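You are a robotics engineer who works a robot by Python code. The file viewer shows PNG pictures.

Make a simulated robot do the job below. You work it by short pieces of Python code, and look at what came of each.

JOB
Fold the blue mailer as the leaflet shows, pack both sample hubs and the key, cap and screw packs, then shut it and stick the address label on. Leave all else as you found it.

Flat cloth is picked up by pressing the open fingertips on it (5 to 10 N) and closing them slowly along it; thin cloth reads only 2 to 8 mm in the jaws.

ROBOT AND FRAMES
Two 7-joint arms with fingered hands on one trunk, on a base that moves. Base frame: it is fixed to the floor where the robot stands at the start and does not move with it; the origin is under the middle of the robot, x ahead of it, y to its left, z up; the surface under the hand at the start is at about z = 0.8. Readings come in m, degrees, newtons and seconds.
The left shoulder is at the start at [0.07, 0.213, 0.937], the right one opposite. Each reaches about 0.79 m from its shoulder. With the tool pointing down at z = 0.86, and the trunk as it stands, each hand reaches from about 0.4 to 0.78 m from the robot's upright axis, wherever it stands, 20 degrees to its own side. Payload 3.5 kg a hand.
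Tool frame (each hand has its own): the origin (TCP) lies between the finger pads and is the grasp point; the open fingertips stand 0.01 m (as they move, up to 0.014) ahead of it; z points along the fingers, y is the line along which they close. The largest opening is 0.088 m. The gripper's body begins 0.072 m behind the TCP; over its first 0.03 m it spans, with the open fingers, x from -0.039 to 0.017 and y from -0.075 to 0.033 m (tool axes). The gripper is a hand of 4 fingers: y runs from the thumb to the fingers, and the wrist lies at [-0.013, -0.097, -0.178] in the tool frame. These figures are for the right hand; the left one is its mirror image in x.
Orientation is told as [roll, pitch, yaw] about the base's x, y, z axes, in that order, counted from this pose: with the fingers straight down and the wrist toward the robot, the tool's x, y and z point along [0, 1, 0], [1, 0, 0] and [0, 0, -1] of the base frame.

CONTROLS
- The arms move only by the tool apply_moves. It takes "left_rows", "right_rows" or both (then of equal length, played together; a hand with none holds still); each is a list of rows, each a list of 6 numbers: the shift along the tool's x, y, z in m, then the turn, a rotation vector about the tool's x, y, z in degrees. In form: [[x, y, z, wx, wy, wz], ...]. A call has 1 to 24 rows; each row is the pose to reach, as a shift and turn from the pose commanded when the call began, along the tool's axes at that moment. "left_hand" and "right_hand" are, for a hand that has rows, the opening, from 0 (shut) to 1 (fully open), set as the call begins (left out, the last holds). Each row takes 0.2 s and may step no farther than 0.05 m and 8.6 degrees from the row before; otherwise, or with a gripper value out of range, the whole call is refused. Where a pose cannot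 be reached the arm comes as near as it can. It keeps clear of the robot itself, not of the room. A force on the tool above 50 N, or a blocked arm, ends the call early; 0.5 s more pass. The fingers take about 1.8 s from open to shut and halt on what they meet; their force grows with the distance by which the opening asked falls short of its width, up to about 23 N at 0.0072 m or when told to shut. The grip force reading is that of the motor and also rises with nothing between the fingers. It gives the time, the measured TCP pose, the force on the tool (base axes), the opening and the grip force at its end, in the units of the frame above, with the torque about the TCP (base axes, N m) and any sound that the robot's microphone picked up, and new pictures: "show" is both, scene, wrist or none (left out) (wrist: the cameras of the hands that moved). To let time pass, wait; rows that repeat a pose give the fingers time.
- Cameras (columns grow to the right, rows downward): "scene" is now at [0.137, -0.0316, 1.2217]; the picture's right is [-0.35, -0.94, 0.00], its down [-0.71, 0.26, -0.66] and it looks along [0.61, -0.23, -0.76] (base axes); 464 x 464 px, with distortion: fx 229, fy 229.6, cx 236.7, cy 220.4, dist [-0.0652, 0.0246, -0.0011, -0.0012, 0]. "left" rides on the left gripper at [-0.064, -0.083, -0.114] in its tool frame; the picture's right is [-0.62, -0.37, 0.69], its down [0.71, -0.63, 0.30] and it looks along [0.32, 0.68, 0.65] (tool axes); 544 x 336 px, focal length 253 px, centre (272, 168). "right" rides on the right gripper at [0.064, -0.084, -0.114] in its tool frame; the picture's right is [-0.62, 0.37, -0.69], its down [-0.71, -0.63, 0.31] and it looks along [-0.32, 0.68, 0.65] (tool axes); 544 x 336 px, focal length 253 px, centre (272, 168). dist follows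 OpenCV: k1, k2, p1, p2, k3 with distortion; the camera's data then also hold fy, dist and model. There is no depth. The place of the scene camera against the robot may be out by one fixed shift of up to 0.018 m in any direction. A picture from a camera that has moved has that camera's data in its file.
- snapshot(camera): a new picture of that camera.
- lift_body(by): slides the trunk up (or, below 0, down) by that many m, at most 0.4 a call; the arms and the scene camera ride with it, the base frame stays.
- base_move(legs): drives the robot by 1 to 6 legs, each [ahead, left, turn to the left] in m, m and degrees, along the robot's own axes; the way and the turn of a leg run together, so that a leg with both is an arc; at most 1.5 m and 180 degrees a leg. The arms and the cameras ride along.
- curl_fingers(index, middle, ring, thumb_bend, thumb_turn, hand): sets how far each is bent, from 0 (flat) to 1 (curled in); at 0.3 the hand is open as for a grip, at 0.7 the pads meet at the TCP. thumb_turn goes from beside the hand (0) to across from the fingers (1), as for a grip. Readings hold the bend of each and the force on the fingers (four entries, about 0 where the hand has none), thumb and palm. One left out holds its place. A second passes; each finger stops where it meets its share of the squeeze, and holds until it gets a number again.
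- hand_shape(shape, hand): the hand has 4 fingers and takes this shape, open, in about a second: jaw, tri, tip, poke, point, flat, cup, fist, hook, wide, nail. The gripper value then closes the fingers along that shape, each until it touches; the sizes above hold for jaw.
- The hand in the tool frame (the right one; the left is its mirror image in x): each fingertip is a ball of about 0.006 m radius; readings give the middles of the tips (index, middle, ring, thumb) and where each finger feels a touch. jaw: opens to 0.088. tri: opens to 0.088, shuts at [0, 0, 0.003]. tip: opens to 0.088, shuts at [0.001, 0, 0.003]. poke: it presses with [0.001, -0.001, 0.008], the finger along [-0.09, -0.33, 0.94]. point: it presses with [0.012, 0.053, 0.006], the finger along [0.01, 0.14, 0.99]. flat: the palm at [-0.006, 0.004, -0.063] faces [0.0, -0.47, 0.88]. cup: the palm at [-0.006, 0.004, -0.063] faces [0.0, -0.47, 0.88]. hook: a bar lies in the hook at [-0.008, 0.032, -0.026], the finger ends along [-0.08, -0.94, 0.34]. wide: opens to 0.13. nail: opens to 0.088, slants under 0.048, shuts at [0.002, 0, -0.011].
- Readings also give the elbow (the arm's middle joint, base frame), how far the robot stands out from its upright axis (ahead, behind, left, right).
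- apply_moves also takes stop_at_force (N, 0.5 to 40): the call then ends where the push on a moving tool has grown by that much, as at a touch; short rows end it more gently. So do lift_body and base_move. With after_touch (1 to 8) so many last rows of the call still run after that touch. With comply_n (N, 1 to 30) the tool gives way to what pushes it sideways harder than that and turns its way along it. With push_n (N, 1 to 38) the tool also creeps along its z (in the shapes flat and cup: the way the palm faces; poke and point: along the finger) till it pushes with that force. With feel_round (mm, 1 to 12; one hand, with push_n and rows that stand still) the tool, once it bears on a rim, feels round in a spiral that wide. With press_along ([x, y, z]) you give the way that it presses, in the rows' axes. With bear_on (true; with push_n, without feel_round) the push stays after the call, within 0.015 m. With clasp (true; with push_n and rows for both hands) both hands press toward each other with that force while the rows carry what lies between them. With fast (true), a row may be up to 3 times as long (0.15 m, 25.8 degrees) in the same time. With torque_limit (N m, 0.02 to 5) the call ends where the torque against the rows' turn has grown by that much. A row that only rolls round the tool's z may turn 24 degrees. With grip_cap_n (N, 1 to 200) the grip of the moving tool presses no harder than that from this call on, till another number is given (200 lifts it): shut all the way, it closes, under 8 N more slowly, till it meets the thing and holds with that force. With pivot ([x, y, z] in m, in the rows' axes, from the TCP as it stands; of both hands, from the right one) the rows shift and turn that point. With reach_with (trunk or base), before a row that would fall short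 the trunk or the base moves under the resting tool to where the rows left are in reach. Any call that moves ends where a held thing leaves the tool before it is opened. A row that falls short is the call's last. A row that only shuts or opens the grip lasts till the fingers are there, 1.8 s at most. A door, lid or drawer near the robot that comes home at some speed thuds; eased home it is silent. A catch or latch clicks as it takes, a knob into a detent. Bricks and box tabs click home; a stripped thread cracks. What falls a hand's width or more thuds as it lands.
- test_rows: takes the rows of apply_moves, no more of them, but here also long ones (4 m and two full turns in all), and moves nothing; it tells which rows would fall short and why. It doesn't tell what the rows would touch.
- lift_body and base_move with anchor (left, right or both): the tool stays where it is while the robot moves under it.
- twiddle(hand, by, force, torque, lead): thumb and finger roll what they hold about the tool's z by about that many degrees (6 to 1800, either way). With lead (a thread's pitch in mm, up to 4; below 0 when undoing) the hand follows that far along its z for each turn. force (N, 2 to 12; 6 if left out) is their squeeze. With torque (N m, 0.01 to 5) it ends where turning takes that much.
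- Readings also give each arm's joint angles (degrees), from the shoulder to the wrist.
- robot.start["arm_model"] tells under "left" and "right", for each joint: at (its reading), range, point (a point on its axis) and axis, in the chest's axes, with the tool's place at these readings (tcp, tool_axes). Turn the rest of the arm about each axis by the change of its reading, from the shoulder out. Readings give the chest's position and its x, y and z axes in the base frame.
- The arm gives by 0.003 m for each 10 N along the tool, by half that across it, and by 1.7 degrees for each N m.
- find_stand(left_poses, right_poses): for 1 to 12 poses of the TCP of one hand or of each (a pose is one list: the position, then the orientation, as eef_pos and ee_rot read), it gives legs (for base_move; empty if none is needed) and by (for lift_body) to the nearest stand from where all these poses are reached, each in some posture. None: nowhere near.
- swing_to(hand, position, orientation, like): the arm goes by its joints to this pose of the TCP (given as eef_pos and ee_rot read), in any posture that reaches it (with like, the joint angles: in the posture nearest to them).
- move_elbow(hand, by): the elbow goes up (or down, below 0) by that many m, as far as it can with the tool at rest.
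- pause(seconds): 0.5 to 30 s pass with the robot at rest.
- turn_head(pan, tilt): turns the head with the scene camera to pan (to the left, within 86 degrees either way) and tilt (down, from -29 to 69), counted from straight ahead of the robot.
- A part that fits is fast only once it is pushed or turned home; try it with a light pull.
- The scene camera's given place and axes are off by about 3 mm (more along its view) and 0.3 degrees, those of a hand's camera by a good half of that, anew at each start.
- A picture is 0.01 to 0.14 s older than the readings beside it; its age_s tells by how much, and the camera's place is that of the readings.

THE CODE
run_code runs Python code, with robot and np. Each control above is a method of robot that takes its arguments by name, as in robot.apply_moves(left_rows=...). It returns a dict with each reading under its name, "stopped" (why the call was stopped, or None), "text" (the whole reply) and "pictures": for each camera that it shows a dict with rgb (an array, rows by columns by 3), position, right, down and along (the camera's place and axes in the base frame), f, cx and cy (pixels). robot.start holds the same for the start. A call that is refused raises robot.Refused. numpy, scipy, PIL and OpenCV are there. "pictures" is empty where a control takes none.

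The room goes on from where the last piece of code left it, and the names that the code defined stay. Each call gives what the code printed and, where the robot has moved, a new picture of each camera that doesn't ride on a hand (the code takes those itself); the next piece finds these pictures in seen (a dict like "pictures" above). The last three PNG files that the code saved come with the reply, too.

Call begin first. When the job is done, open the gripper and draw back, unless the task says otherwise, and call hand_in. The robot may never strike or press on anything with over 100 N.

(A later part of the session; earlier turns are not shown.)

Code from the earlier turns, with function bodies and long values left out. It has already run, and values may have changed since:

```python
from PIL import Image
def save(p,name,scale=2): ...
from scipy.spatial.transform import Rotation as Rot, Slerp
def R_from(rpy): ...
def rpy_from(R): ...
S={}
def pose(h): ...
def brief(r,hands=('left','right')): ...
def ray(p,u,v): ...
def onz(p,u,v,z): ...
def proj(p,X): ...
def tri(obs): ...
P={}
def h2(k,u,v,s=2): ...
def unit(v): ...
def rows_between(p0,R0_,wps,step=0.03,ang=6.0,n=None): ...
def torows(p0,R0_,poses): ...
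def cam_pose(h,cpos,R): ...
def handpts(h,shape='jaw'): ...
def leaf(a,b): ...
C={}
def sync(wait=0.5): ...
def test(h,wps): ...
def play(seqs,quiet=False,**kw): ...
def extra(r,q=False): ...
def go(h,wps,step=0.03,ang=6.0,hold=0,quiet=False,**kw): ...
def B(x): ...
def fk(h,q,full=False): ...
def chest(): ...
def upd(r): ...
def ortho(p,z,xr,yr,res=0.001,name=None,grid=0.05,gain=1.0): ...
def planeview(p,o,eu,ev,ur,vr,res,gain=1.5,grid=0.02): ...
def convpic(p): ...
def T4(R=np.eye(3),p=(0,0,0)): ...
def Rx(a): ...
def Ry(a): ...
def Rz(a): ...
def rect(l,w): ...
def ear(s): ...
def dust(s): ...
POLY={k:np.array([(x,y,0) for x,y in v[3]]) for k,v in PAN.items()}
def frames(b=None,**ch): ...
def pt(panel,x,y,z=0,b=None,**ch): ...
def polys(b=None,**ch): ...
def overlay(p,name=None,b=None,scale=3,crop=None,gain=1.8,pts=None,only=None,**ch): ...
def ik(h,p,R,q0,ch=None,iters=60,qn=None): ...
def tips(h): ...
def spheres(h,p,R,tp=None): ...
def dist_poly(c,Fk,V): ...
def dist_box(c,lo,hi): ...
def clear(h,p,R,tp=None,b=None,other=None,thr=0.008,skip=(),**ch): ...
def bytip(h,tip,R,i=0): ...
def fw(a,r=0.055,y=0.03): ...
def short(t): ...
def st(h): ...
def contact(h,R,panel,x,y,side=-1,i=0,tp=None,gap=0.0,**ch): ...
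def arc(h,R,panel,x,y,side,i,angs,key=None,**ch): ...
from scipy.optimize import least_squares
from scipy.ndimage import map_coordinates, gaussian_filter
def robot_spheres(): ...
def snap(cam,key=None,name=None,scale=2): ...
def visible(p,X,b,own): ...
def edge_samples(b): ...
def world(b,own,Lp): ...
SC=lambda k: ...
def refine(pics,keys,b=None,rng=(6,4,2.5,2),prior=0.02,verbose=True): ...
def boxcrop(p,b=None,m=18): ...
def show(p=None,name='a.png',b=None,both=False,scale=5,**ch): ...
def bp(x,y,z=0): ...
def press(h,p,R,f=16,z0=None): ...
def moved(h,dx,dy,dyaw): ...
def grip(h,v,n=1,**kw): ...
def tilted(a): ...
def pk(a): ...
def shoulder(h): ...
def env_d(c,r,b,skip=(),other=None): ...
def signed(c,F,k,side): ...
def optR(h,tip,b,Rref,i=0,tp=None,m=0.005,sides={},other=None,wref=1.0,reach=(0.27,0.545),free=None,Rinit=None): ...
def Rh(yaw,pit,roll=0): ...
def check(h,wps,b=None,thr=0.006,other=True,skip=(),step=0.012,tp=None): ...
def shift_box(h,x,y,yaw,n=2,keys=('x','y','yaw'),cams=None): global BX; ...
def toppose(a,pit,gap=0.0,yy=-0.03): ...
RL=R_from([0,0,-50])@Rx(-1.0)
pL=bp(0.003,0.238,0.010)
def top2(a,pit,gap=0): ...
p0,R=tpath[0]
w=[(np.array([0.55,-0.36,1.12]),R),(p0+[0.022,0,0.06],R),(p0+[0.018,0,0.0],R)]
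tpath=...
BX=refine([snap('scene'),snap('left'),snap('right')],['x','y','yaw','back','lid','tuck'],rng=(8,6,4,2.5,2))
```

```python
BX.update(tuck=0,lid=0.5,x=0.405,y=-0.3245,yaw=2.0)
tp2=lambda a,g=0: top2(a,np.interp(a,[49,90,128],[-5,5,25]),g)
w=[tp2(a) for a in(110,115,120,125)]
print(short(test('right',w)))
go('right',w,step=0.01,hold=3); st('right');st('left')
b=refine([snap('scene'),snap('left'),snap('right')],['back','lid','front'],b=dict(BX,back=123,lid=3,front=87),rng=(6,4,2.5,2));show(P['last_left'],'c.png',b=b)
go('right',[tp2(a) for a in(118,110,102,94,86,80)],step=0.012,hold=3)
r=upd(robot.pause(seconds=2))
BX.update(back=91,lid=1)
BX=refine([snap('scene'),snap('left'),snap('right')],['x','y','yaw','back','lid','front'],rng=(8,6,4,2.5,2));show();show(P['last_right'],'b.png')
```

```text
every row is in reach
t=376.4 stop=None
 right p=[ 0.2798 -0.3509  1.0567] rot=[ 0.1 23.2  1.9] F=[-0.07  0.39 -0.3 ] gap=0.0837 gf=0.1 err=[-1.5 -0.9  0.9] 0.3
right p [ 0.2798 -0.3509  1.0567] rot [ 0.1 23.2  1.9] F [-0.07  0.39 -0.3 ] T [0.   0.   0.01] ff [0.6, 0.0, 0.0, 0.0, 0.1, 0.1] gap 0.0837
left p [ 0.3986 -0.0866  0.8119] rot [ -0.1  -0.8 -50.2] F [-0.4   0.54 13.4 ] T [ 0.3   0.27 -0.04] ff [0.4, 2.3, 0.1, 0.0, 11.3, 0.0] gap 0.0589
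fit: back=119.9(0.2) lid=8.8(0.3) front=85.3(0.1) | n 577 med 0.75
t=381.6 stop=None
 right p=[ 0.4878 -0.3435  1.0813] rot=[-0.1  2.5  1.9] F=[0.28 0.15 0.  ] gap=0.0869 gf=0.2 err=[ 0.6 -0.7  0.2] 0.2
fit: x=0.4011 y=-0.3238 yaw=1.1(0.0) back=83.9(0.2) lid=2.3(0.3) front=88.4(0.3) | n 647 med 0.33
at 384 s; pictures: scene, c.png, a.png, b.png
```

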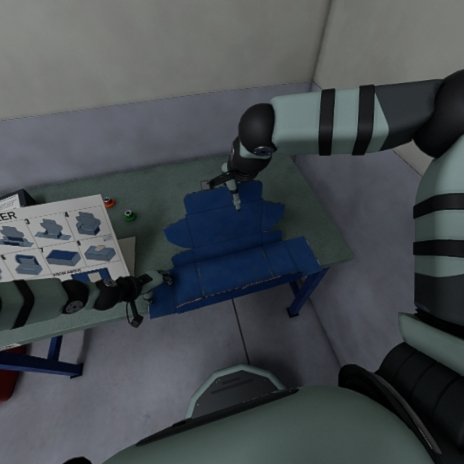

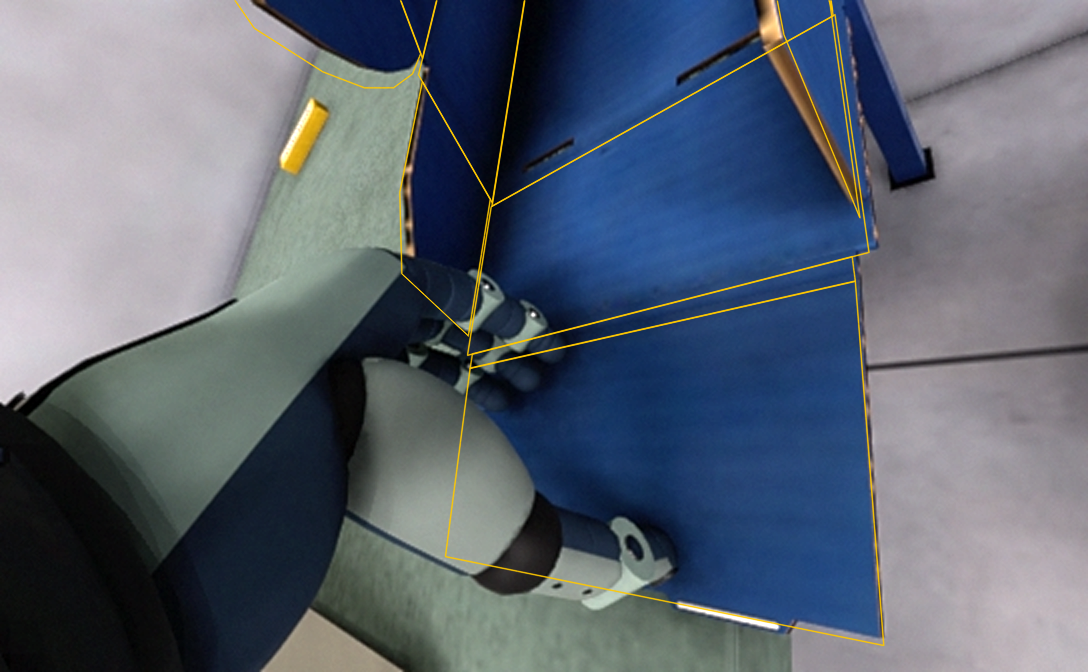

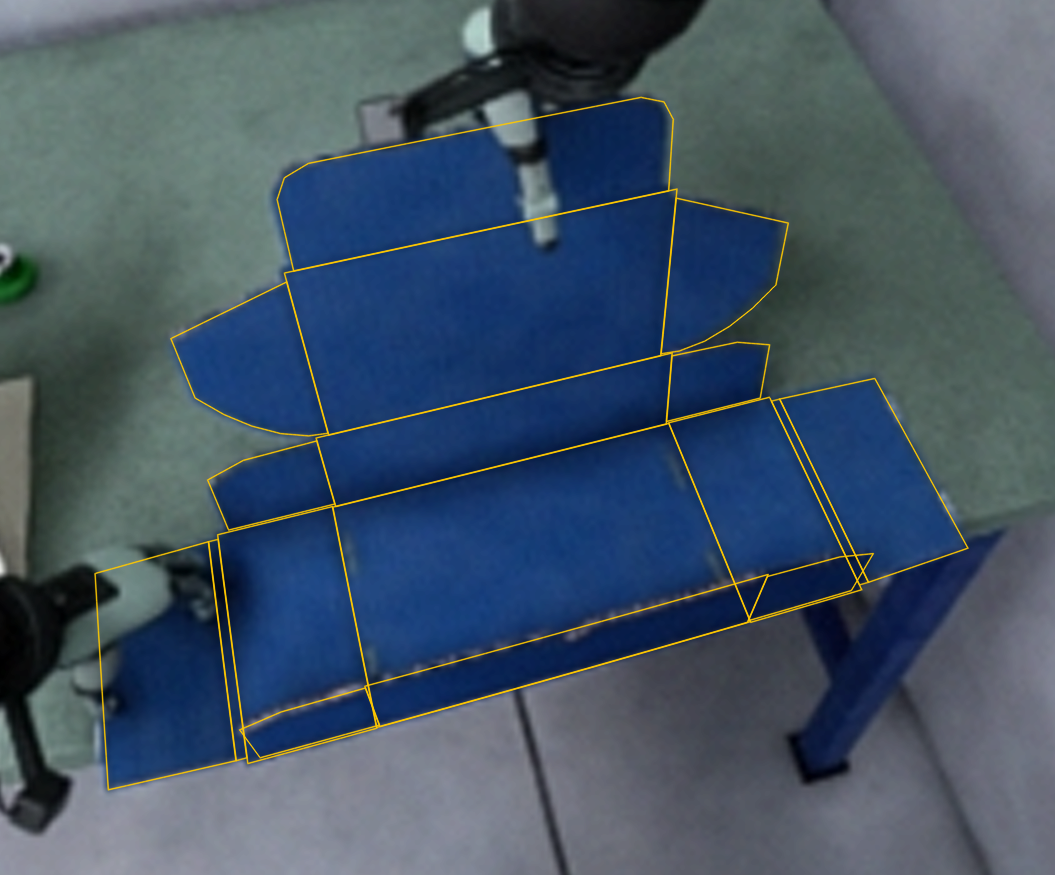

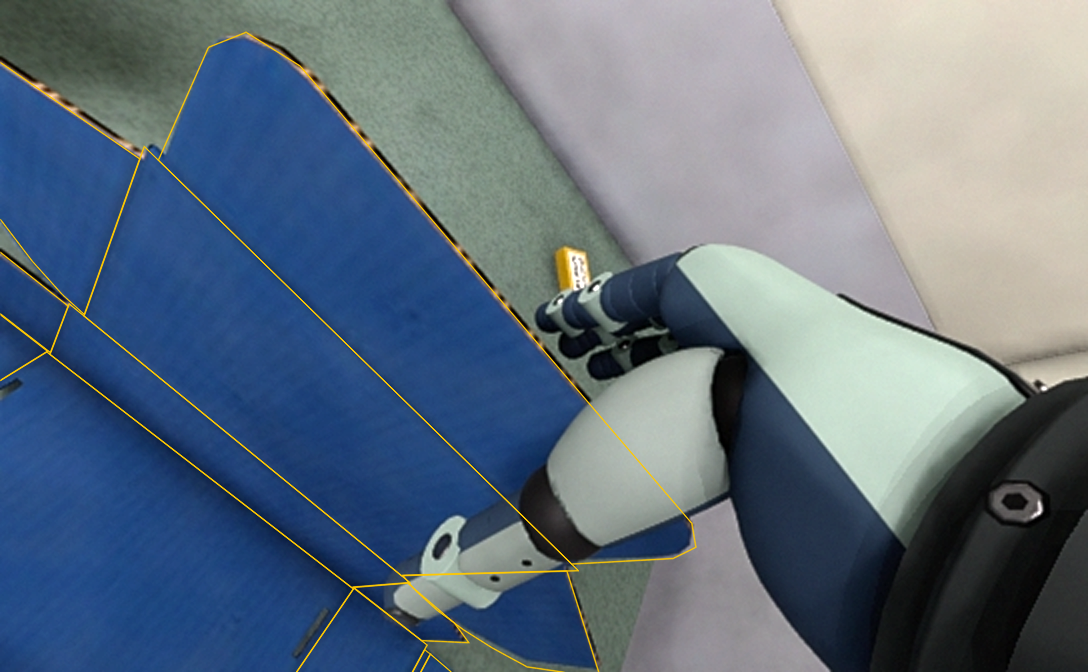

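```python
BX.update(lid=0.5)
w=[tp2(a) for a in(86,94,102,110,117,124,131)]
print(short(test('right',w)),clear('left',*pose('left'),back=128,lid=8,skip=('iL','sL','oL','table'),thr=0.01))
go('right',w,step=0.012,hold=5); st('right');st('left')
go('right',[tp2(a) for a in(124,117,110,102,94,86,83)],step=0.012,hold=3)
r=upd(robot.pause(seconds=10))
BX.update(back=90,lid=2)
BX=refine([snap('scene'),snap('left'),snap('right')],['x','y','yaw','back','lid','front'],rng=(8,6,4,2.5,2));show();show(P['last_right'],'b.png')
```

```text
right hand would fall short: row 7 (row 7: joint 4 at its end (1 is at the shoulder); short by 0.005 m and 0.0 degrees; the last pose is in reach with the trunk moved by -0.05 m; with reach_with the robot looks for a place from which the rows are in reach) eBL:middle 6,index 9
t=389.6 stop=None
 right p=[ 0.2522 -0.3492  1.0361] rot=[-0.3 24.9  1. ] F=[-0.21  0.06  1.4 ] gap=0.0866 gf=0.1 err=[ 2.9 -1.3  1.5] 0.3
  >> right hand out of reach, approached as far as the arm can: row 1 (row 1: joint 4 at its end (1 is at the shoulder); short by 0.005 m and 0.0 degrees)
right p [ 0.2522 -0.3492  1.0361] rot [-0.3 24.9  1. ] F [-0.21  0.06  1.4 ] T [ 0.01 -0.03 -0.01] ff [0.0, 0.7, 0.0, 0.0, 0.0, 0.0] gap 0.0866
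left p [ 0.3987 -0.0865  0.8119] rot [ -0.1  -0.9 -50. ] F [-0.28  0.46 13.9 ] T [ 0.33  0.29 -0.02] ff [0.3, 1.6, 0.0, 0.1, 11.6, 0.1] gap 0.059
t=395.1 stop=None
 right p=[ 0.4595 -0.3425  1.0867] rot=[-0.   3.4  1.4] F=[-0.17 -0.74  0.3 ] gap=0.0866 gf=0.1 err=[-0.4  0.6  0.3] 0.3
fit: x=0.4014 y=-0.3254 yaw=1.3(0.0) back=95.7(0.2) lid=-0.0(0.3) front=86.0(0.2) | n 677 med 0.39
at 405 s; pictures: scene, a.png, b.png
```

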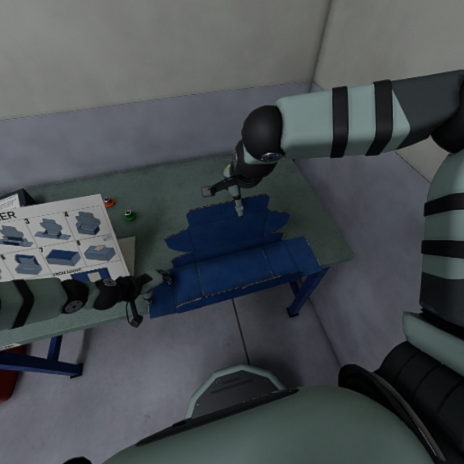

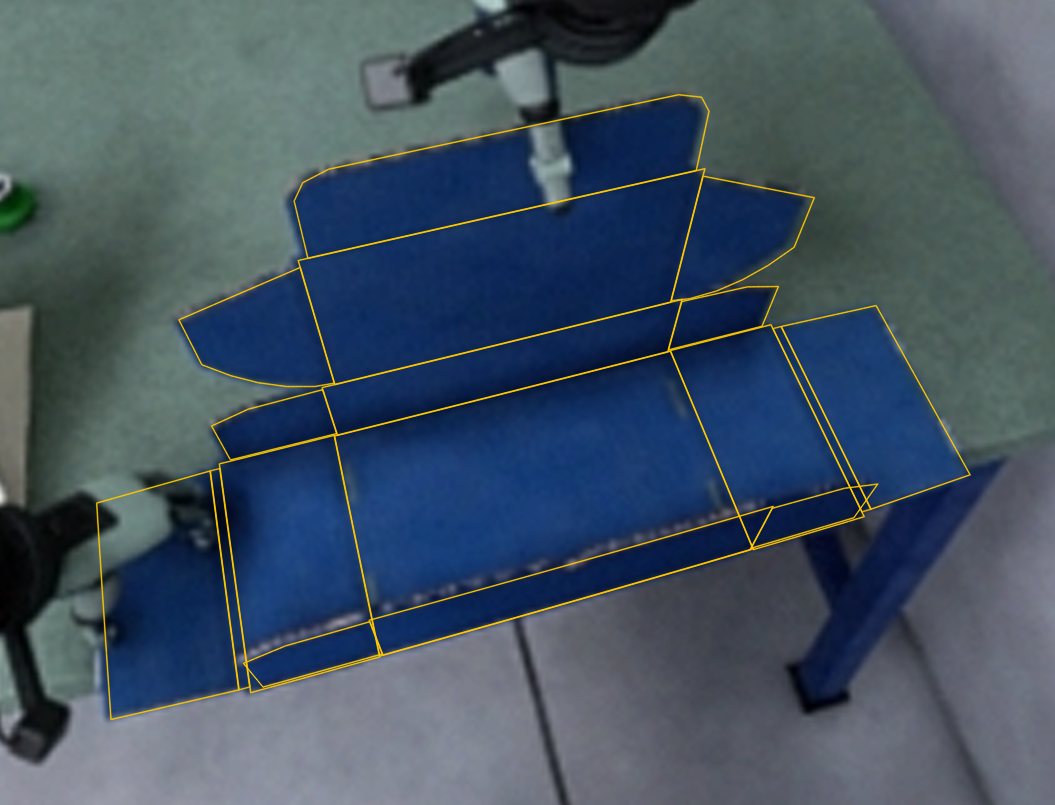

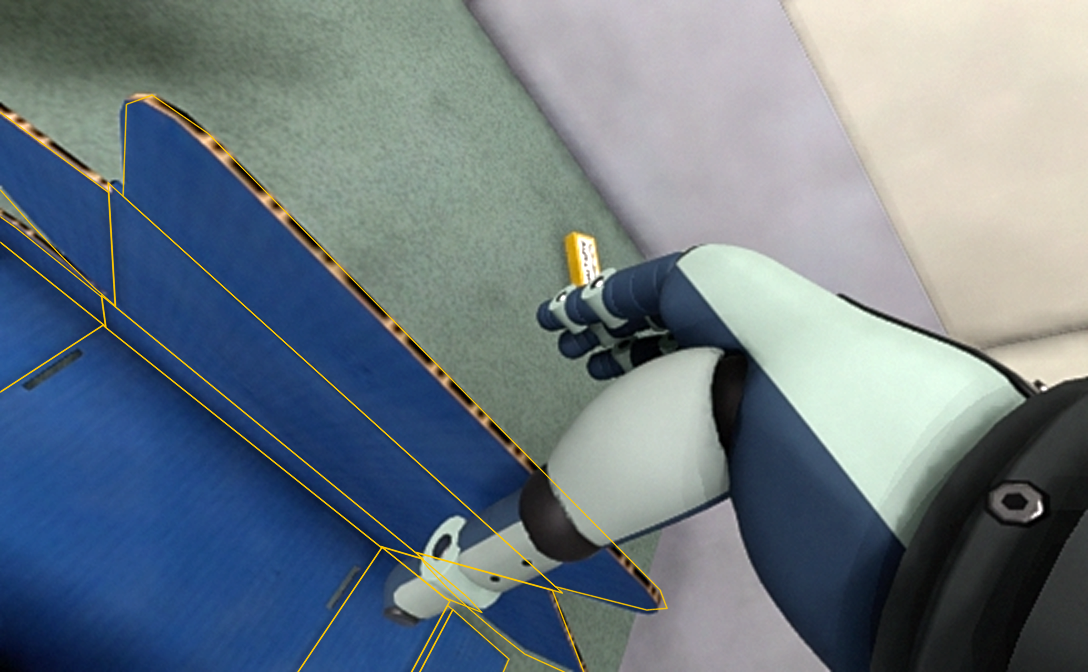

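```python
R=C['right'][1]
tb=lambda a,g=0:(contact('right',R,'tuck',0.055,-0.03,+1,3,gap=g,back=a,lid=0),R)
go('right',[tb(96,0.005),tb(90),tb(84),tb(80)],step=0.008,hold=3)
go('right',[tb(86),tb(92),tb(96)],step=0.008,hold=3)
r=upd(robot.pause(seconds=3))
BX.update(back=88,lid=0,front=89)
BX=refine([snap('scene'),snap('left'),snap('right')],['x','y','yaw','back','lid','front'],rng=(8,6,4,2.5,2));show();show(P['last_right'],'b.png')
```

```text
t=409.0 stop=None
 right p=[ 0.5725 -0.3499  1.0791] rot=[-0.   3.4  1.4] F=[-0.94  0.14  0.2 ] gap=0.0866 gf=0.0 err=[0.8 1.8 0.2] 0.3
t=411.9 stop=None
 right p=[ 0.4898 -0.3525  1.0797] rot=[-0.   3.4  1.4] F=[ 0.23 -0.16  0.7 ] gap=0.0866 gf=0.2 err=[-0.2  1.1  0.3] 0.3
fit: x=0.4012 y=-0.3257 yaw=1.2(0.0) back=83.7(0.4) lid=-2.8(0.6) front=86.0(0.2) | n 645 med 0.28
at 415 s; pictures: scene, a.png, b.png
```

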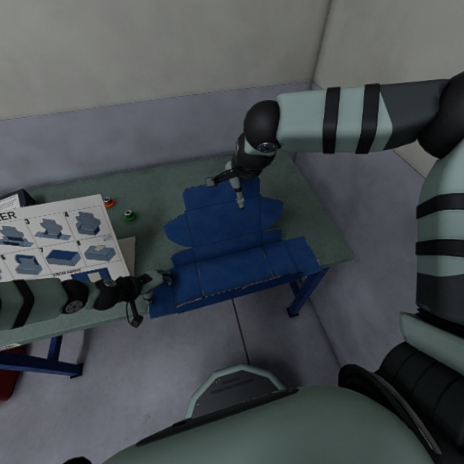

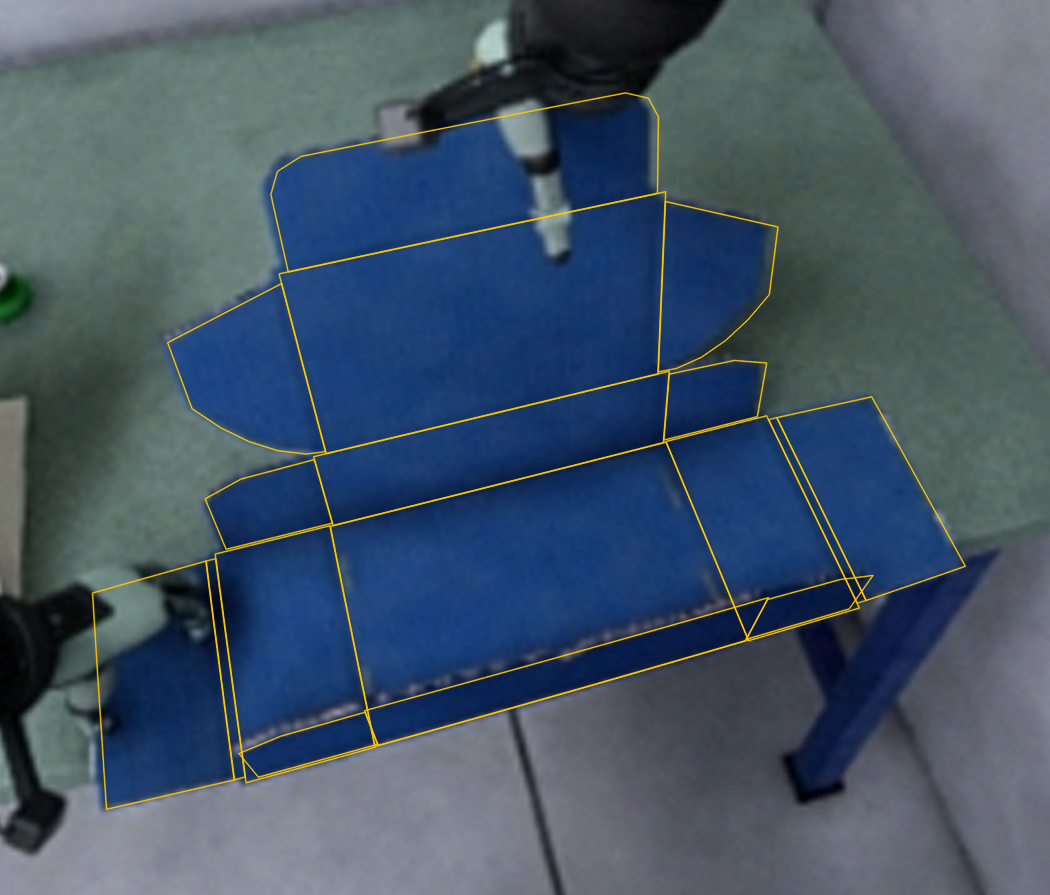

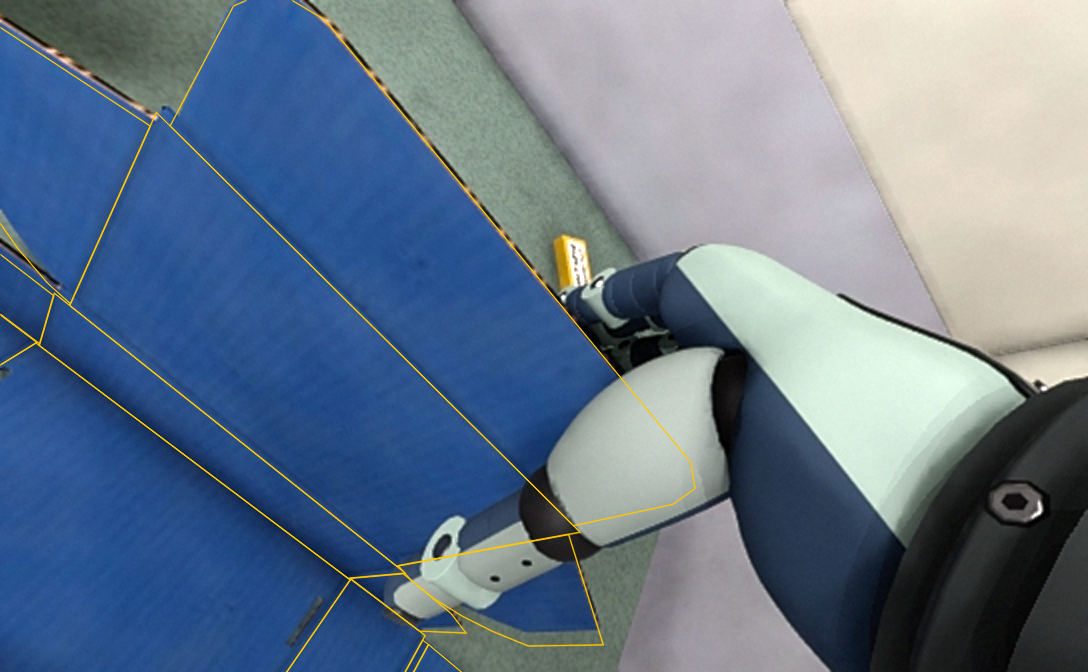

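```python
tf=lambda a,g=0:(contact('right',R,'tuck',0.055,-0.03,-1,1,gap=g,back=a,lid=0),R)
go('right',[tf(83),tf(88.5)],step=0.006,hold=3)
go('right',[(C['right'][0]+[0.03,0,0],R)],step=0.01,hold=2,quiet=True)
go('right',[(C['right'][0]+[0.0,0,0.06],R)],hold=2,quiet=True)
BX.update(back=88,lid=0,front=89)
BX=refine([snap('scene'),snap('left'),snap('right')],['x','y','yaw','back','lid','front','dR','dL','tuck'],rng=(8,6,4,2.5,2));show();show(P['last_right'],'b.png')
```

```text
t=417.4 stop=None
 right p=[ 0.4427 -0.3449  1.092 ] rot=[-0.   3.4  1.4] F=[0.  0.  0.5] gap=0.0866 gf=0.0 err=[-0.1  0.3  1.3] 0.3
fit: x=0.4011 y=-0.3252 yaw=1.1(0.0) back=91.2(0.3) lid=-2.8(0.4) front=86.0(0.2) dR=7.5(1.2) dL=5.7(0.6) tuck=3.5(0.6) | n 693 med 0.25
at 420 s; pictures: scene, a.png, b.png
```

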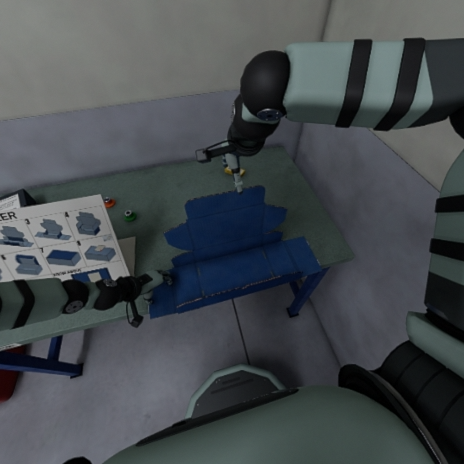

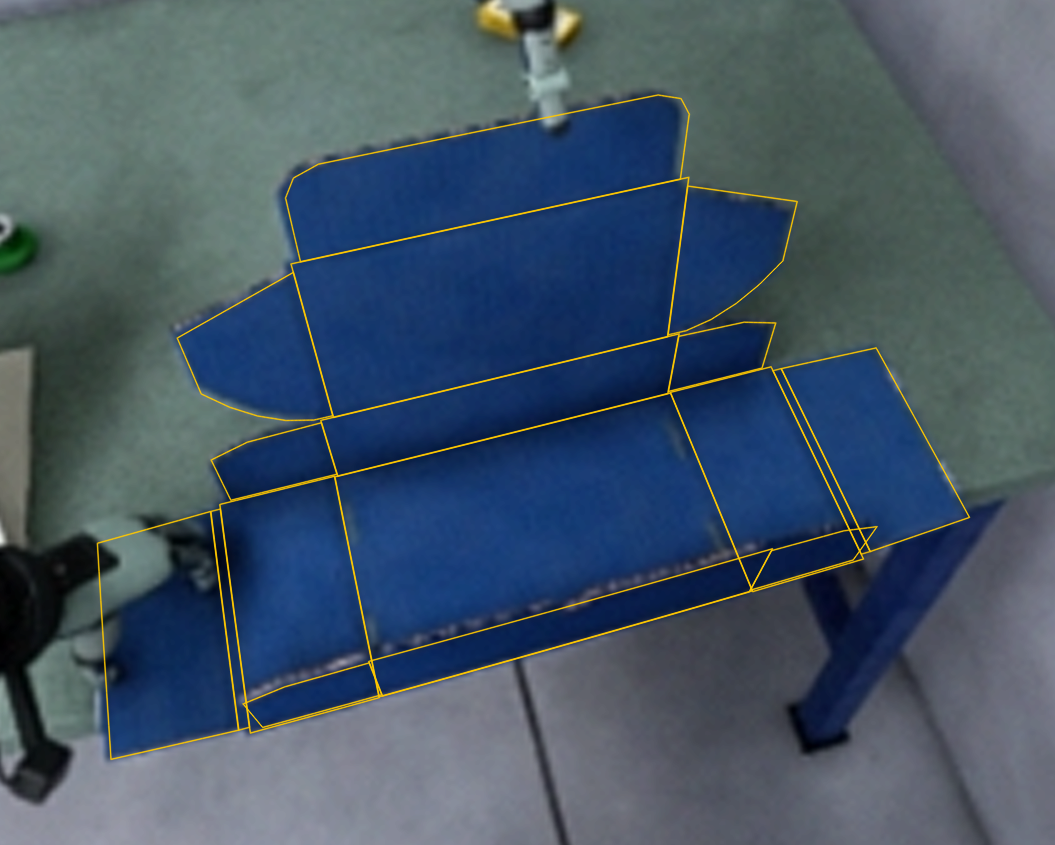

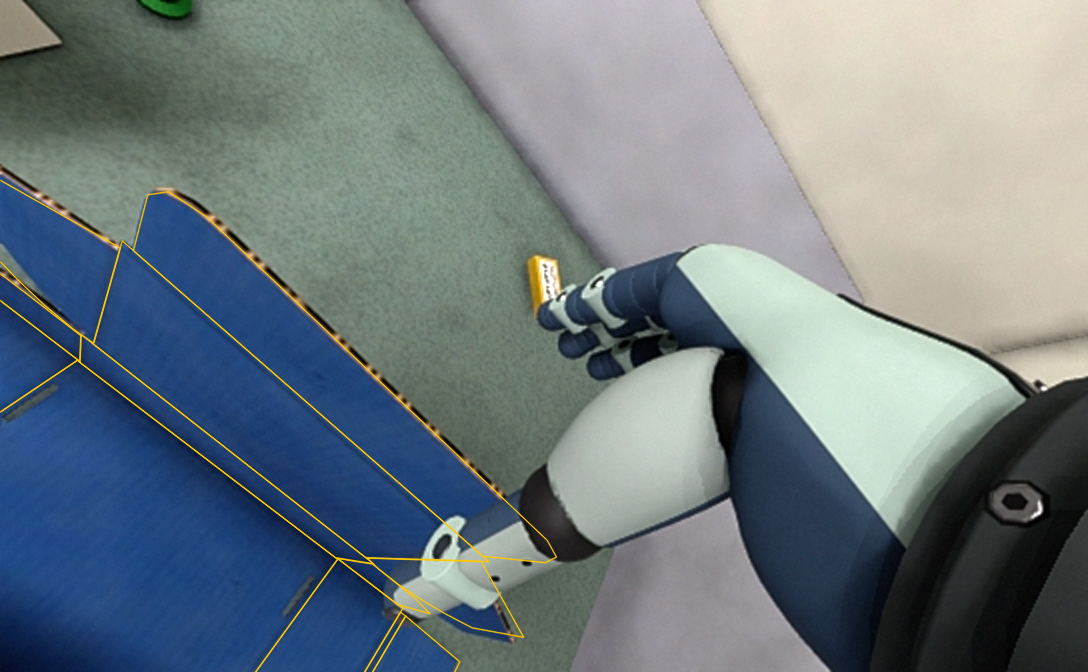

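```python
go('left',(C['left'][0]+[0,0,0.012],C['left'][1]),step=0.004,quiet=True)
go('left',(C['left'][0]+[-0.02,0.02,0.12],C['left'][1]),quiet=True)
r=upd(robot.hand_shape(shape='fist',hand='left'));r=upd(robot.hand_shape(shape='fist',hand='right'))
CAL=[]
def calshot(h):
    r=upd(robot.pause(seconds=0.7)); p=snap(h); p['h']=h; CAL.append(p); return p
for tp,rp in (([0.40,-0.58,1.13],[0,10,20]),([0.40,-0.60,1.0],[0,5,60]),([0.34,-0.56,0.98],[0,15,25]),([0.33,-0.45,1.0],[0,15,0])):
    w=[(np.array(tp),R_from(rp))]
    if check('right',w,thr=0.015): go('right',w,quiet=True); calshot('right')
w=[(np.array([0.33,-0.58,1.0]),R_from([0,0,20]))]
if check('right',w,thr=0.015): go('right',w,quiet=True)
calshot('scene')
for tp,rp in (([0.37,-0.08,1.0],[0,5,-70]),([0.33,-0.12,0.98],[0,15,-35]),([0.33,-0.22,1.0],[0,15,-5]),([0.33,-0.10,1.1],[0,10,-40])):
    w=[(np.array(tp),R_from(rp))]
    if check('left',w,thr=0.015): go('left',w,quiet=True); calshot('left')
w=[(np.array([0.30,-0.02,1.0]),R_from([0,0,-40]))]
if check('left',w,thr=0.015): go('left',w,quiet=True)
calshot('scene'); r=upd(robot.turn_head(pan=-5,tilt=58)); calshot('scene')
ims=[overlay(p,None,BX,1) for p in CAL if p['h']!='scene']
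while len(ims)%3: ims.append(ims[0]*0)
Image.fromarray(np.vstack([np.hstack(ims[i:i+3]) for i in range(0,len(ims),3)])).save('a.png')
```

```text
every row is in reach
   every row is in reach
   every row is in reach
   every row is in reach
   every row is in reach
   every row is in reach
   every row is in reach
   every row is in reach
   every row is in reach
   left hand would fall short: row 1 (row 1: joint 4 at its end (1 is at the shoulder); short by 0.045 m and 3.0 degrees; the last pose is in reach with the trunk moved by 0.05 m; with reach_with the robot looks for a place from which the rows are in reach)
at 452 s; pictures: scene, a.png
```

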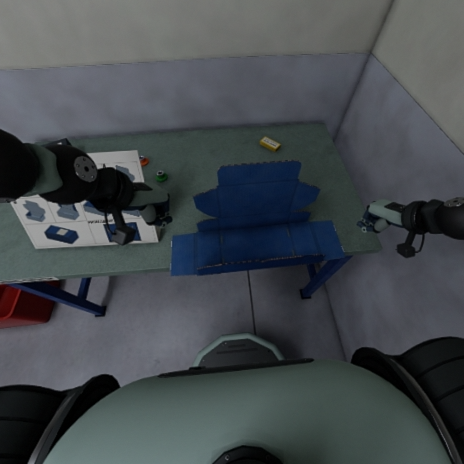

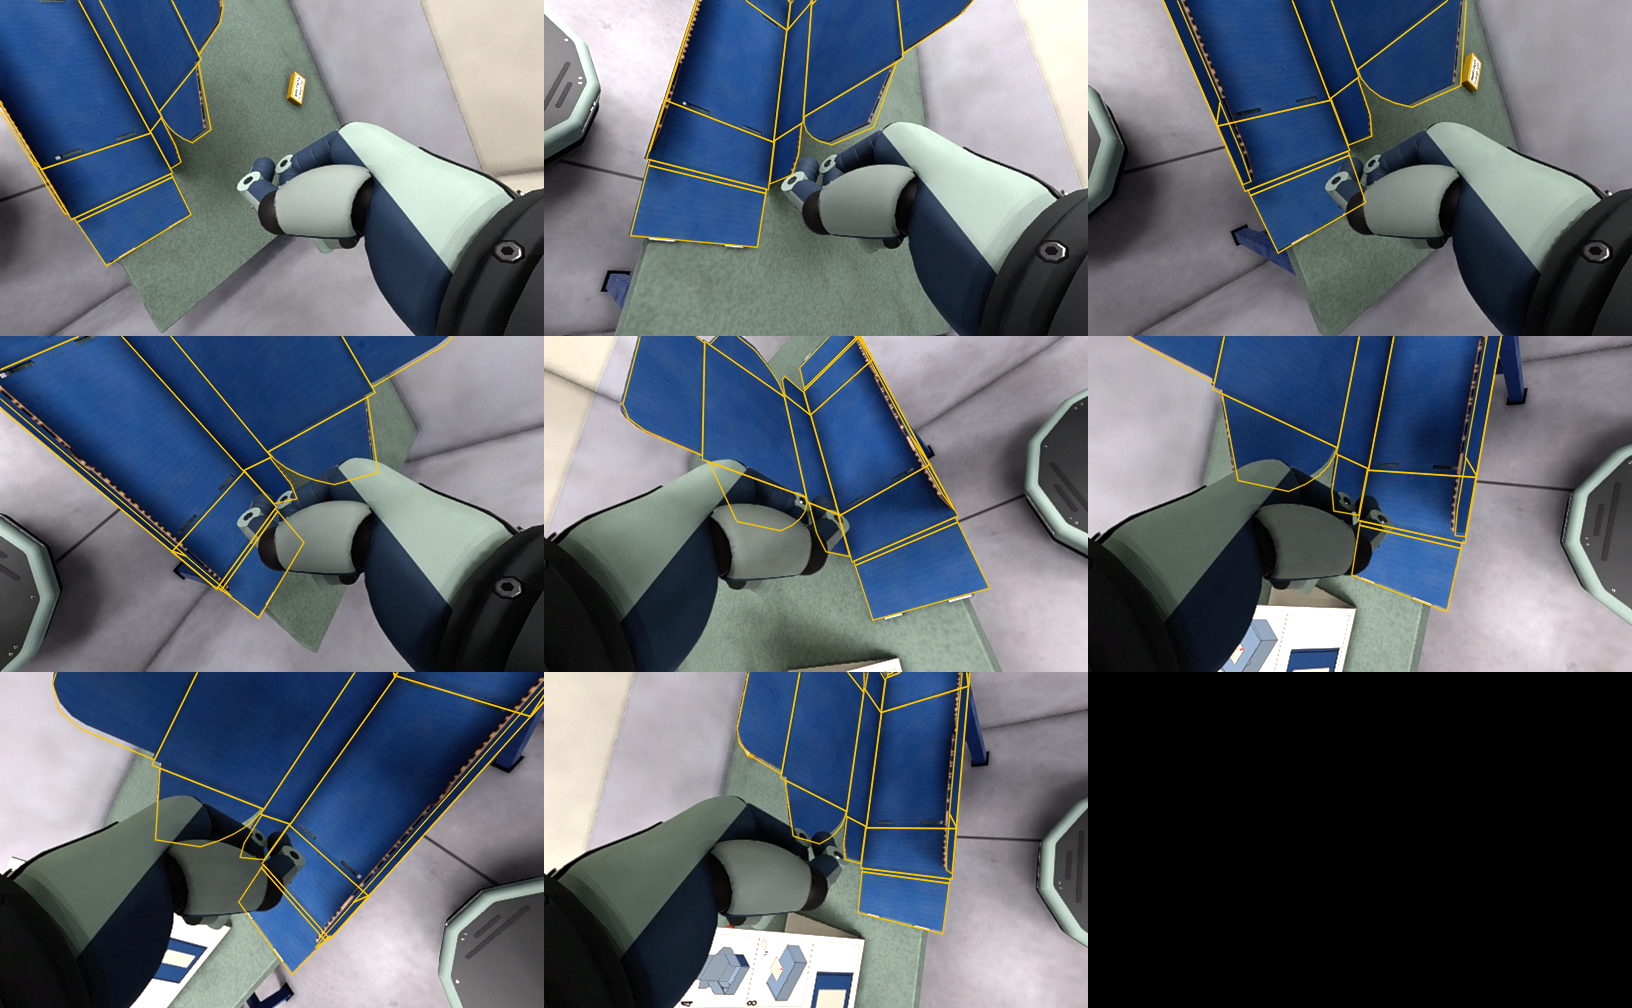

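```python
def correct(p,v):
    M=np.array([p['right'],p['down'],p['along']]).T; q=dict(p)
    q['position']=p['position']+(v[:3] if 'dist' in p else M@v[:3])*0.001
    M2=M@Rot.from_rotvec(np.radians(v[3:6]*0.1)).as_matrix(); q['right'],q['down'],q['along']=M2.T
    return q
def find_edges(p,b,kk,own,Lp,Ld):
    f=np.log(p['rgb'].astype(float)+12); g=[gaussian_filter(x,0.7) for x in(f[...,2]-f[...,1],f[...,2]-f[...,0],f[...,2]*0.8)]
    X=world(b,own,Lp);X2=world(b,own,Lp+Ld*0.002)
    m=visible(p,X,b,own);uv=proj(p,X);H,W=p['rgb'].shape[:2];m&=(uv[:,0]>4)&(uv[:,0]<W-4)&(uv[:,1]>4)&(uv[:,1]<H-4)
    idx=np.where(m)[0];uv=uv[idx];t=proj(p,X2[idx])-uv;t/=np.linalg.norm(t,axis=1)[:,None]+1e-9;n=np.c_[-t[:,1],t[:,0]]
    s=np.arange(-kk,kk+0.01,0.25);Q=uv[:,None]+n[:,None]*s[None,:,None];E=0
    for ch in g:
        v=sum(map_coordinates(ch,[Q[...,1]+t[:,1:2]*j,Q[...,0]+t[:,0:1]*j],order=1,mode='nearest') for j in(-1.5,0,1.5))/3
        E=E+np.gradient(v,0.25,axis=1)**2
    E=np.sqrt(E)*np.exp(-(s/kk)**2*0.5);j=E.argmax(1);e=E.max(1);ok=(j>0)&(j<len(s)-1)&(e>0.035)
    return idx[ok],Q[np.arange(len(idx)),j][ok],n[ok],np.minimum(e[ok]/0.12,1)
keys=['x','y','z','yaw','front','back','lid','dR','dL','tuck']; cams=['left','right','scene']
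xx=np.r_[[BX[k]/SC(k) for k in keys],np.zeros(18)]; xx[4]=89
def unpack(x): return dict(BX,**{k:v*SC(k) for k,v in zip(keys,x)}),{c:x[10+6*i:16+6*i] for i,c in enumerate(cams)}
for kk in(7,5,4,3,3):
    b,cv=unpack(xx); own,Lp,Ld=edge_samples(b)
    ob=[find_edges(correct(p,cv[p['h']]),b,kk*(0.6 if p['h']=='scene' else 1),own,Lp,Ld) for p in CAL]
    def res(x):
        b,cv=unpack(x);XX=world(b,own,Lp)
        return np.concatenate([((proj(correct(p,cv[p['h']]),XX[i])-q)*n).sum(1)*w for p,(i,q,n,w) in zip(CAL,ob)]+[x[10:22]*0.8,x[22:]*0.4,[(x[2]-802)*3]])
    sol=least_squares(res,xx,loss='soft_l1',f_scale=0.7,max_nfev=10); xx=sol.x
    print(np.round(xx[:10],1),'\n ',np.round(xx[10:],1),np.median(np.abs(sol.fun)).round(3))
```

```text
[ 404.9 -326.8  803.2    1.2   87.9   91.1   -1.4    9.9   -2.1   -0.3] 
  [-2.3 -0.1  0.6 -0.3 -1.3 -1.5  3.5  4.2 -1.   5.4  4.5  0.1  0.3 -6.7  2.4  1.6 -2.9  0.3] 0.414
[ 404.8 -326.8  802.3    1.2   87.6   90.9   -1.1   11.    -2.    -0.3] 
  [-1.6 -0.   1.7 -0.8 -1.7 -1.2  3.   4.3 -0.4  4.5  4.4  0.9 -0.1 -6.7  1.2  2.  -2.7  1.2] 0.334
[ 404.6 -326.6  802.1    1.1   87.2   90.8   -1.1   11.2   -1.5   -0.1] 
  [-1.3  0.5  2.  -0.6 -2.  -1.   2.6  4.3 -0.6  4.1  4.5  1.2 -0.8 -6.1  0.9  2.4 -2.4  1.6] 0.331
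[ 404.2 -326.3  802.     1.1   87.1   90.7   -1.    11.1   -1.5   -0.2] 
  [-1.1  1.2  2.3 -0.  -1.9 -0.2  2.   4.2 -0.7  3.8  4.6  1.6 -1.4 -5.3  0.7  2.7 -1.9  2. ] 0.275
[ 404.2 -326.2  802.     1.1   87.1   90.7   -0.9   11.1   -1.5   -0.3] 
  [-1.2  1.4  2.3  0.1 -1.9 -0.1  1.8  4.1 -0.7  3.7  4.7  1.7 -1.5 -5.1  0.7  2.7 -1.8  2.1] 0.27
at 452 s; pictures: none, as the robot has not moved
```

```python
BX,CV=unpack(xx)
def snap(cam,key=None,name=None,scale=2):
    p=correct(convpic(robot.snapshot(camera=cam)['pictures'][cam]),CV[cam]); p['occ']=robot_spheres()
    P['last_'+cam]=p
    if key: P[key]=p
    if name: save(p,name,scale)
    return p
import inspect
def spheres(h,p,R,tp=None):
    tp=np.array(tips(h) if tp is None else tp,float).copy(); m=-1 if h=='left' else 1
    key=(h,tp.round(3).tobytes())
    if key not in SPH:
        tp[:,0]*=m; L=[]
        def seg(a,b,r0,r1,n,name):
            for t in np.linspace(0,1,n): L.append((np.array(a)*(1-t)+np.array(b)*t,r0+(r1-r0)*t,name))
        mc=[(0.008,0.025,-0.063),(-0.009,0.026,-0.066),(-0.026,0.025,-0.063),(0.002,-0.026,-0.076)]
        ln_=[0.0712,0.079,0.0715,0.084]
        for i,nm in enumerate(('index','middle','ring','thumb')):
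            a=np.array(mc[i]);b=tp[i];d=np.linalg.norm(b-a);u=(b-a)/d
            n=np.array([0,u[2],-u[1]])*(1 if i<3 else -1)
            hgt=min(np.sqrt(max(ln_[i]**2-d**2,0))/2*0.9,0.026)
            mid=(a+b)/2+n*hgt
            seg(a,mid,0.008 if i<3 else 0.013,0.0075 if i<3 else 0.009,6,nm);seg(mid*0.85+b*0.15,mid*0.15+b*0.85,0.007,0.0062,5,nm);L.append((b,0.006,nm+'_tip'))
        for x in(-0.024,-0.009,0.004): seg((x,0.018,-0.071),(x,-0.04,-0.106),0.014,0.017,6,'palm')
        ax=unit([0,0.605,0.796]);e2=np.cross(ax,[1,0,0])
        for a in np.arange(0,360,45): L.append((np.array([-0.012,-0.047,-0.127])+0.024*(np.cos(np.radians(a))*np.array([1,0,0])+np.sin(np.radians(a))*e2),0.014,'flange'))
        seg((-0.013,-0.065,-0.15),(-0.013,-0.097,-0.18),0.028,0.04,3,'wrist')
        seg((0.02,-0.065,-0.12),(0.06,-0.085,-0.12),0.008,0.008,4,'cam');L.append((np.array([0.068,-0.091,-0.121]),0.023,'cam'))
        c=np.array([l[0] for l in L]);c[:,0]*=m
        SPH[key]=(c,np.array([l[1] for l in L]),[l[2] for l in L])
    c,r_,nm=SPH[key]
    return p+c@R.T,r_,nm
SPH={}
def onefinger(h,idx=0.12):
    r=upd(robot.hand_shape(shape='point',hand=h)); r=upd(robot.curl_fingers(index=idx,hand=h)); print(r[h+'_fingertips'],r[h+'_bend'])
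onefinger('right')
r=upd(robot.hand_shape(shape='jaw',hand='left'))
RL=R_from([0,0,-75])@Rx(-1.2); pL=bp(0.003,0.035,0.0095)
print(clear('left',pL,RL,back=96,thr=0.02),short(test('left',[(pL+[0,0,0.13],RL),(pL,RL)])))
def earpath(h,e,angs,Rs,x=0.056,z=0.03,gap0=0.012):
    s=np.sign(POLY[e][1][1]); out=[]
    for j,(a,R) in enumerate(zip(angs,Rs)):
        out.append((pt(e,x,s*z,-0.00675-(gap0 if j==0 else 0),**{e:a})-R@tips(h)[0],R))
    return out
angs=[0,0,15,30,45,60,75,90,105,120,130]
for e,yaws in (('eFR',[65,65,85]),('eBR',[92,85,75])):
    Rs=[Rh(np.interp(a,[0,60,130],yaws),-2) for a in angs]
    w=earpath('right',e,angs,Rs)
    print(e,short(test('right',[(w[0][0]+[0,-0.05,0.1],Rs[0])]+w)))
    for a,q in zip(angs,w): print('  ',a,q[0],clear('right',*q,other=(pL,RL),thr=0.008,**{e:a}))
```

```text
[[0.008, 0.0689, -0.0093], [-0.0078, -0.0059, -0.0478], [-0.0204, -0.0079, -0.052], [0.016, 0.0243, -0.0223]] [0.12, 1.0, 1.0, 0.98, 0.86]
base:middle_tip -1,thumb_tip -0,index_tip 1 | table:middle_tip 1,thumb_tip 1,index_tip 3 every row is in reach
eFR every row is in reach
   0 [ 0.2885 -0.5685  0.8193] 
   0 [ 0.3005 -0.5683  0.8199] eFR:index_tip 0,index 1
   15 [ 0.3152 -0.5679  0.8206] eFR:index_tip -0,index 1
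   30 [ 0.3292 -0.5636  0.8214] eFR:index_tip 0,index 2
   45 [ 0.3418 -0.5559  0.822 ] eFR:index_tip -0,index 2
   60 [ 0.3518 -0.5452  0.8225] eFR:index_tip 0,index 2
   75 [ 0.3638 -0.5337  0.8229] eFR:index_tip 0,index 2
   90 [ 0.3722 -0.5204  0.8231] eFR:index_tip 0,index 2
   105 [ 0.3769 -0.5064  0.8231] eFR:index_tip 0,index 2
   120 [ 0.3778 -0.4926  0.8229] eFR:index_tip 0,index 2
   130 [ 0.3765 -0.484   0.8226] eFR:index_tip -0,index 2
eBR right hand would fall short: row 2 (row 2: the arm is stretched; short by 0.037 m and 0.0 degrees; another posture of the arm reaches the last pose; with reach_with the robot looks for a place from which the rows are in reach)
   0 [ 0.5132 -0.5676  0.8205] 
   0 [ 0.5012 -0.5679  0.8203] eBR:index -1,index_tip -0
   15 [ 0.4844 -0.5683  0.8202] eBR:index_tip -0,index 0
   30 [ 0.468  -0.5648  0.82  ] eBR:index_tip 0,index 1
   45 [ 0.4531 -0.5577  0.8198] eBR:index_tip -0,index 2
   60 [ 0.4405 -0.5474  0.8197] eBR:index_tip -0,index 2
   75 [ 0.4305 -0.5348  0.8196] eBR:index_tip 0,index 2
   90 [ 0.424  -0.5205  0.8195] eBR:index_tip 0,index 2
   105 [ 0.4213 -0.5056  0.8195] eBR:index_tip -0,index 2
   120 [ 0.4224 -0.4911  0.8196] eBR:index_tip 0,index 2
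   130 [ 0.4252 -0.4821  0.8197] eBR:index_tip -0,index 2
at 456 s; pictures: scene
```

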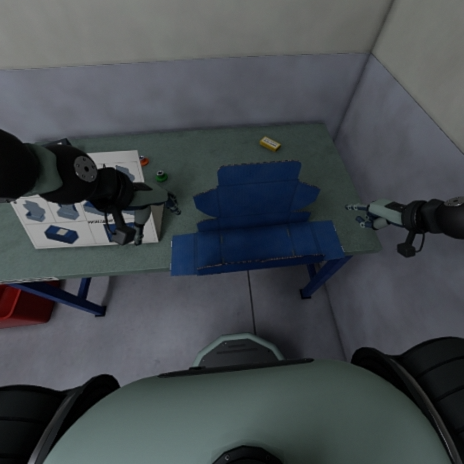

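```python
r=upd(robot.base_move(legs=[[0.06,0,0]])); r=upd(robot.turn_head(pan=-12,tilt=58)); sync(); print(S['chest position'])
w=[(pL+[-0.01,0,0.14],RL),(pL+[0,0,0.02],RL)]
check('left',w); go('left',w,quiet=True); press('left',pL,RL,16)
def look(keys,cams=('scene','left','right'),rng=(7,5,3,2),img=None,**ch):
    global BX
    BX.update(ch); BX=refine([snap(c) for c in cams],list(keys),rng=rng)
    for c,n in zip(img if img is not None else cams,('a.png','b.png','c.png')): show(P['last_'+c],n)
e='eFR'; angs=[0,0,15,30,45,60,75,90,105,120,126]; Rs=[Rh(np.interp(a,[0,60,130],[68,68,85]),-2) for a in angs]
w=earpath('right',e,angs,Rs)
pre=[(w[0][0]+[-0.01,-0.02,0.09],Rs[0]),w[0]]
if check('right',pre):
    go('right',pre,step=0.02,quiet=True)
    go('right',w[1:5],step=0.006,ang=3,hold=2); st('right')
    go('right',w[5:],step=0.006,ang=3,hold=2); st('right')
    look(['x','y','yaw','front','eFR'],eFR=122)
```

```text
[ 0.0103 -0.2353  1.2201]
   every row is in reach
left p [ 0.407  -0.2939  0.8108] rot [  0.2  -2.  -74.7] F [-0.38  4.4  14.3 ] T [-0.31 -0.17  0.04] ff [0.1, 10.6, 0.1, 0.0, 3.5, 0.0] gap 0.0865
   every row is in reach
t=473.1 stop=None
 right p=[ 0.3457 -0.5564  0.8221] rot=[ 0.  -1.8 67.9] F=[ 0.03 -1.31  0.7 ] gap=0.0298 gf=0.4 err=[0.5 0.5 0.1] 0.2
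right p [ 0.3457 -0.5564  0.8221] rot [ 0.  -1.8 67.9] F [ 0.03 -1.31  0.7 ] T [ 0.01  0.   -0.03] ff [0.6, 0.0, 0.0, 0.1, 0.0, 0.0] gap 0.0298
t=477.2 stop=None
 right p=[ 0.3773 -0.4877  0.8232] rot=[-0.1 -1.9 83.9] F=[ 0.84 -0.16  0.2 ] gap=0.0382 gf=0.1 err=[-0.1 -0.4  0.5] 0.2
right p [ 0.3773 -0.4877  0.8232] rot [-0.1 -1.9 83.9] F [ 0.84 -0.16  0.2 ] T [-0.01  0.03 -0.04] ff [0.5, 0.0, 0.0, 0.0, 0.1, 0.0] gap 0.0382
fit: x=0.4046 y=-0.3254 yaw=0.9(0.0) front=85.8(0.1) eFR=119.4(0.3) | n 723 med 0.44
at 479 s; pictures: scene, a.png, b.png, c.png
```

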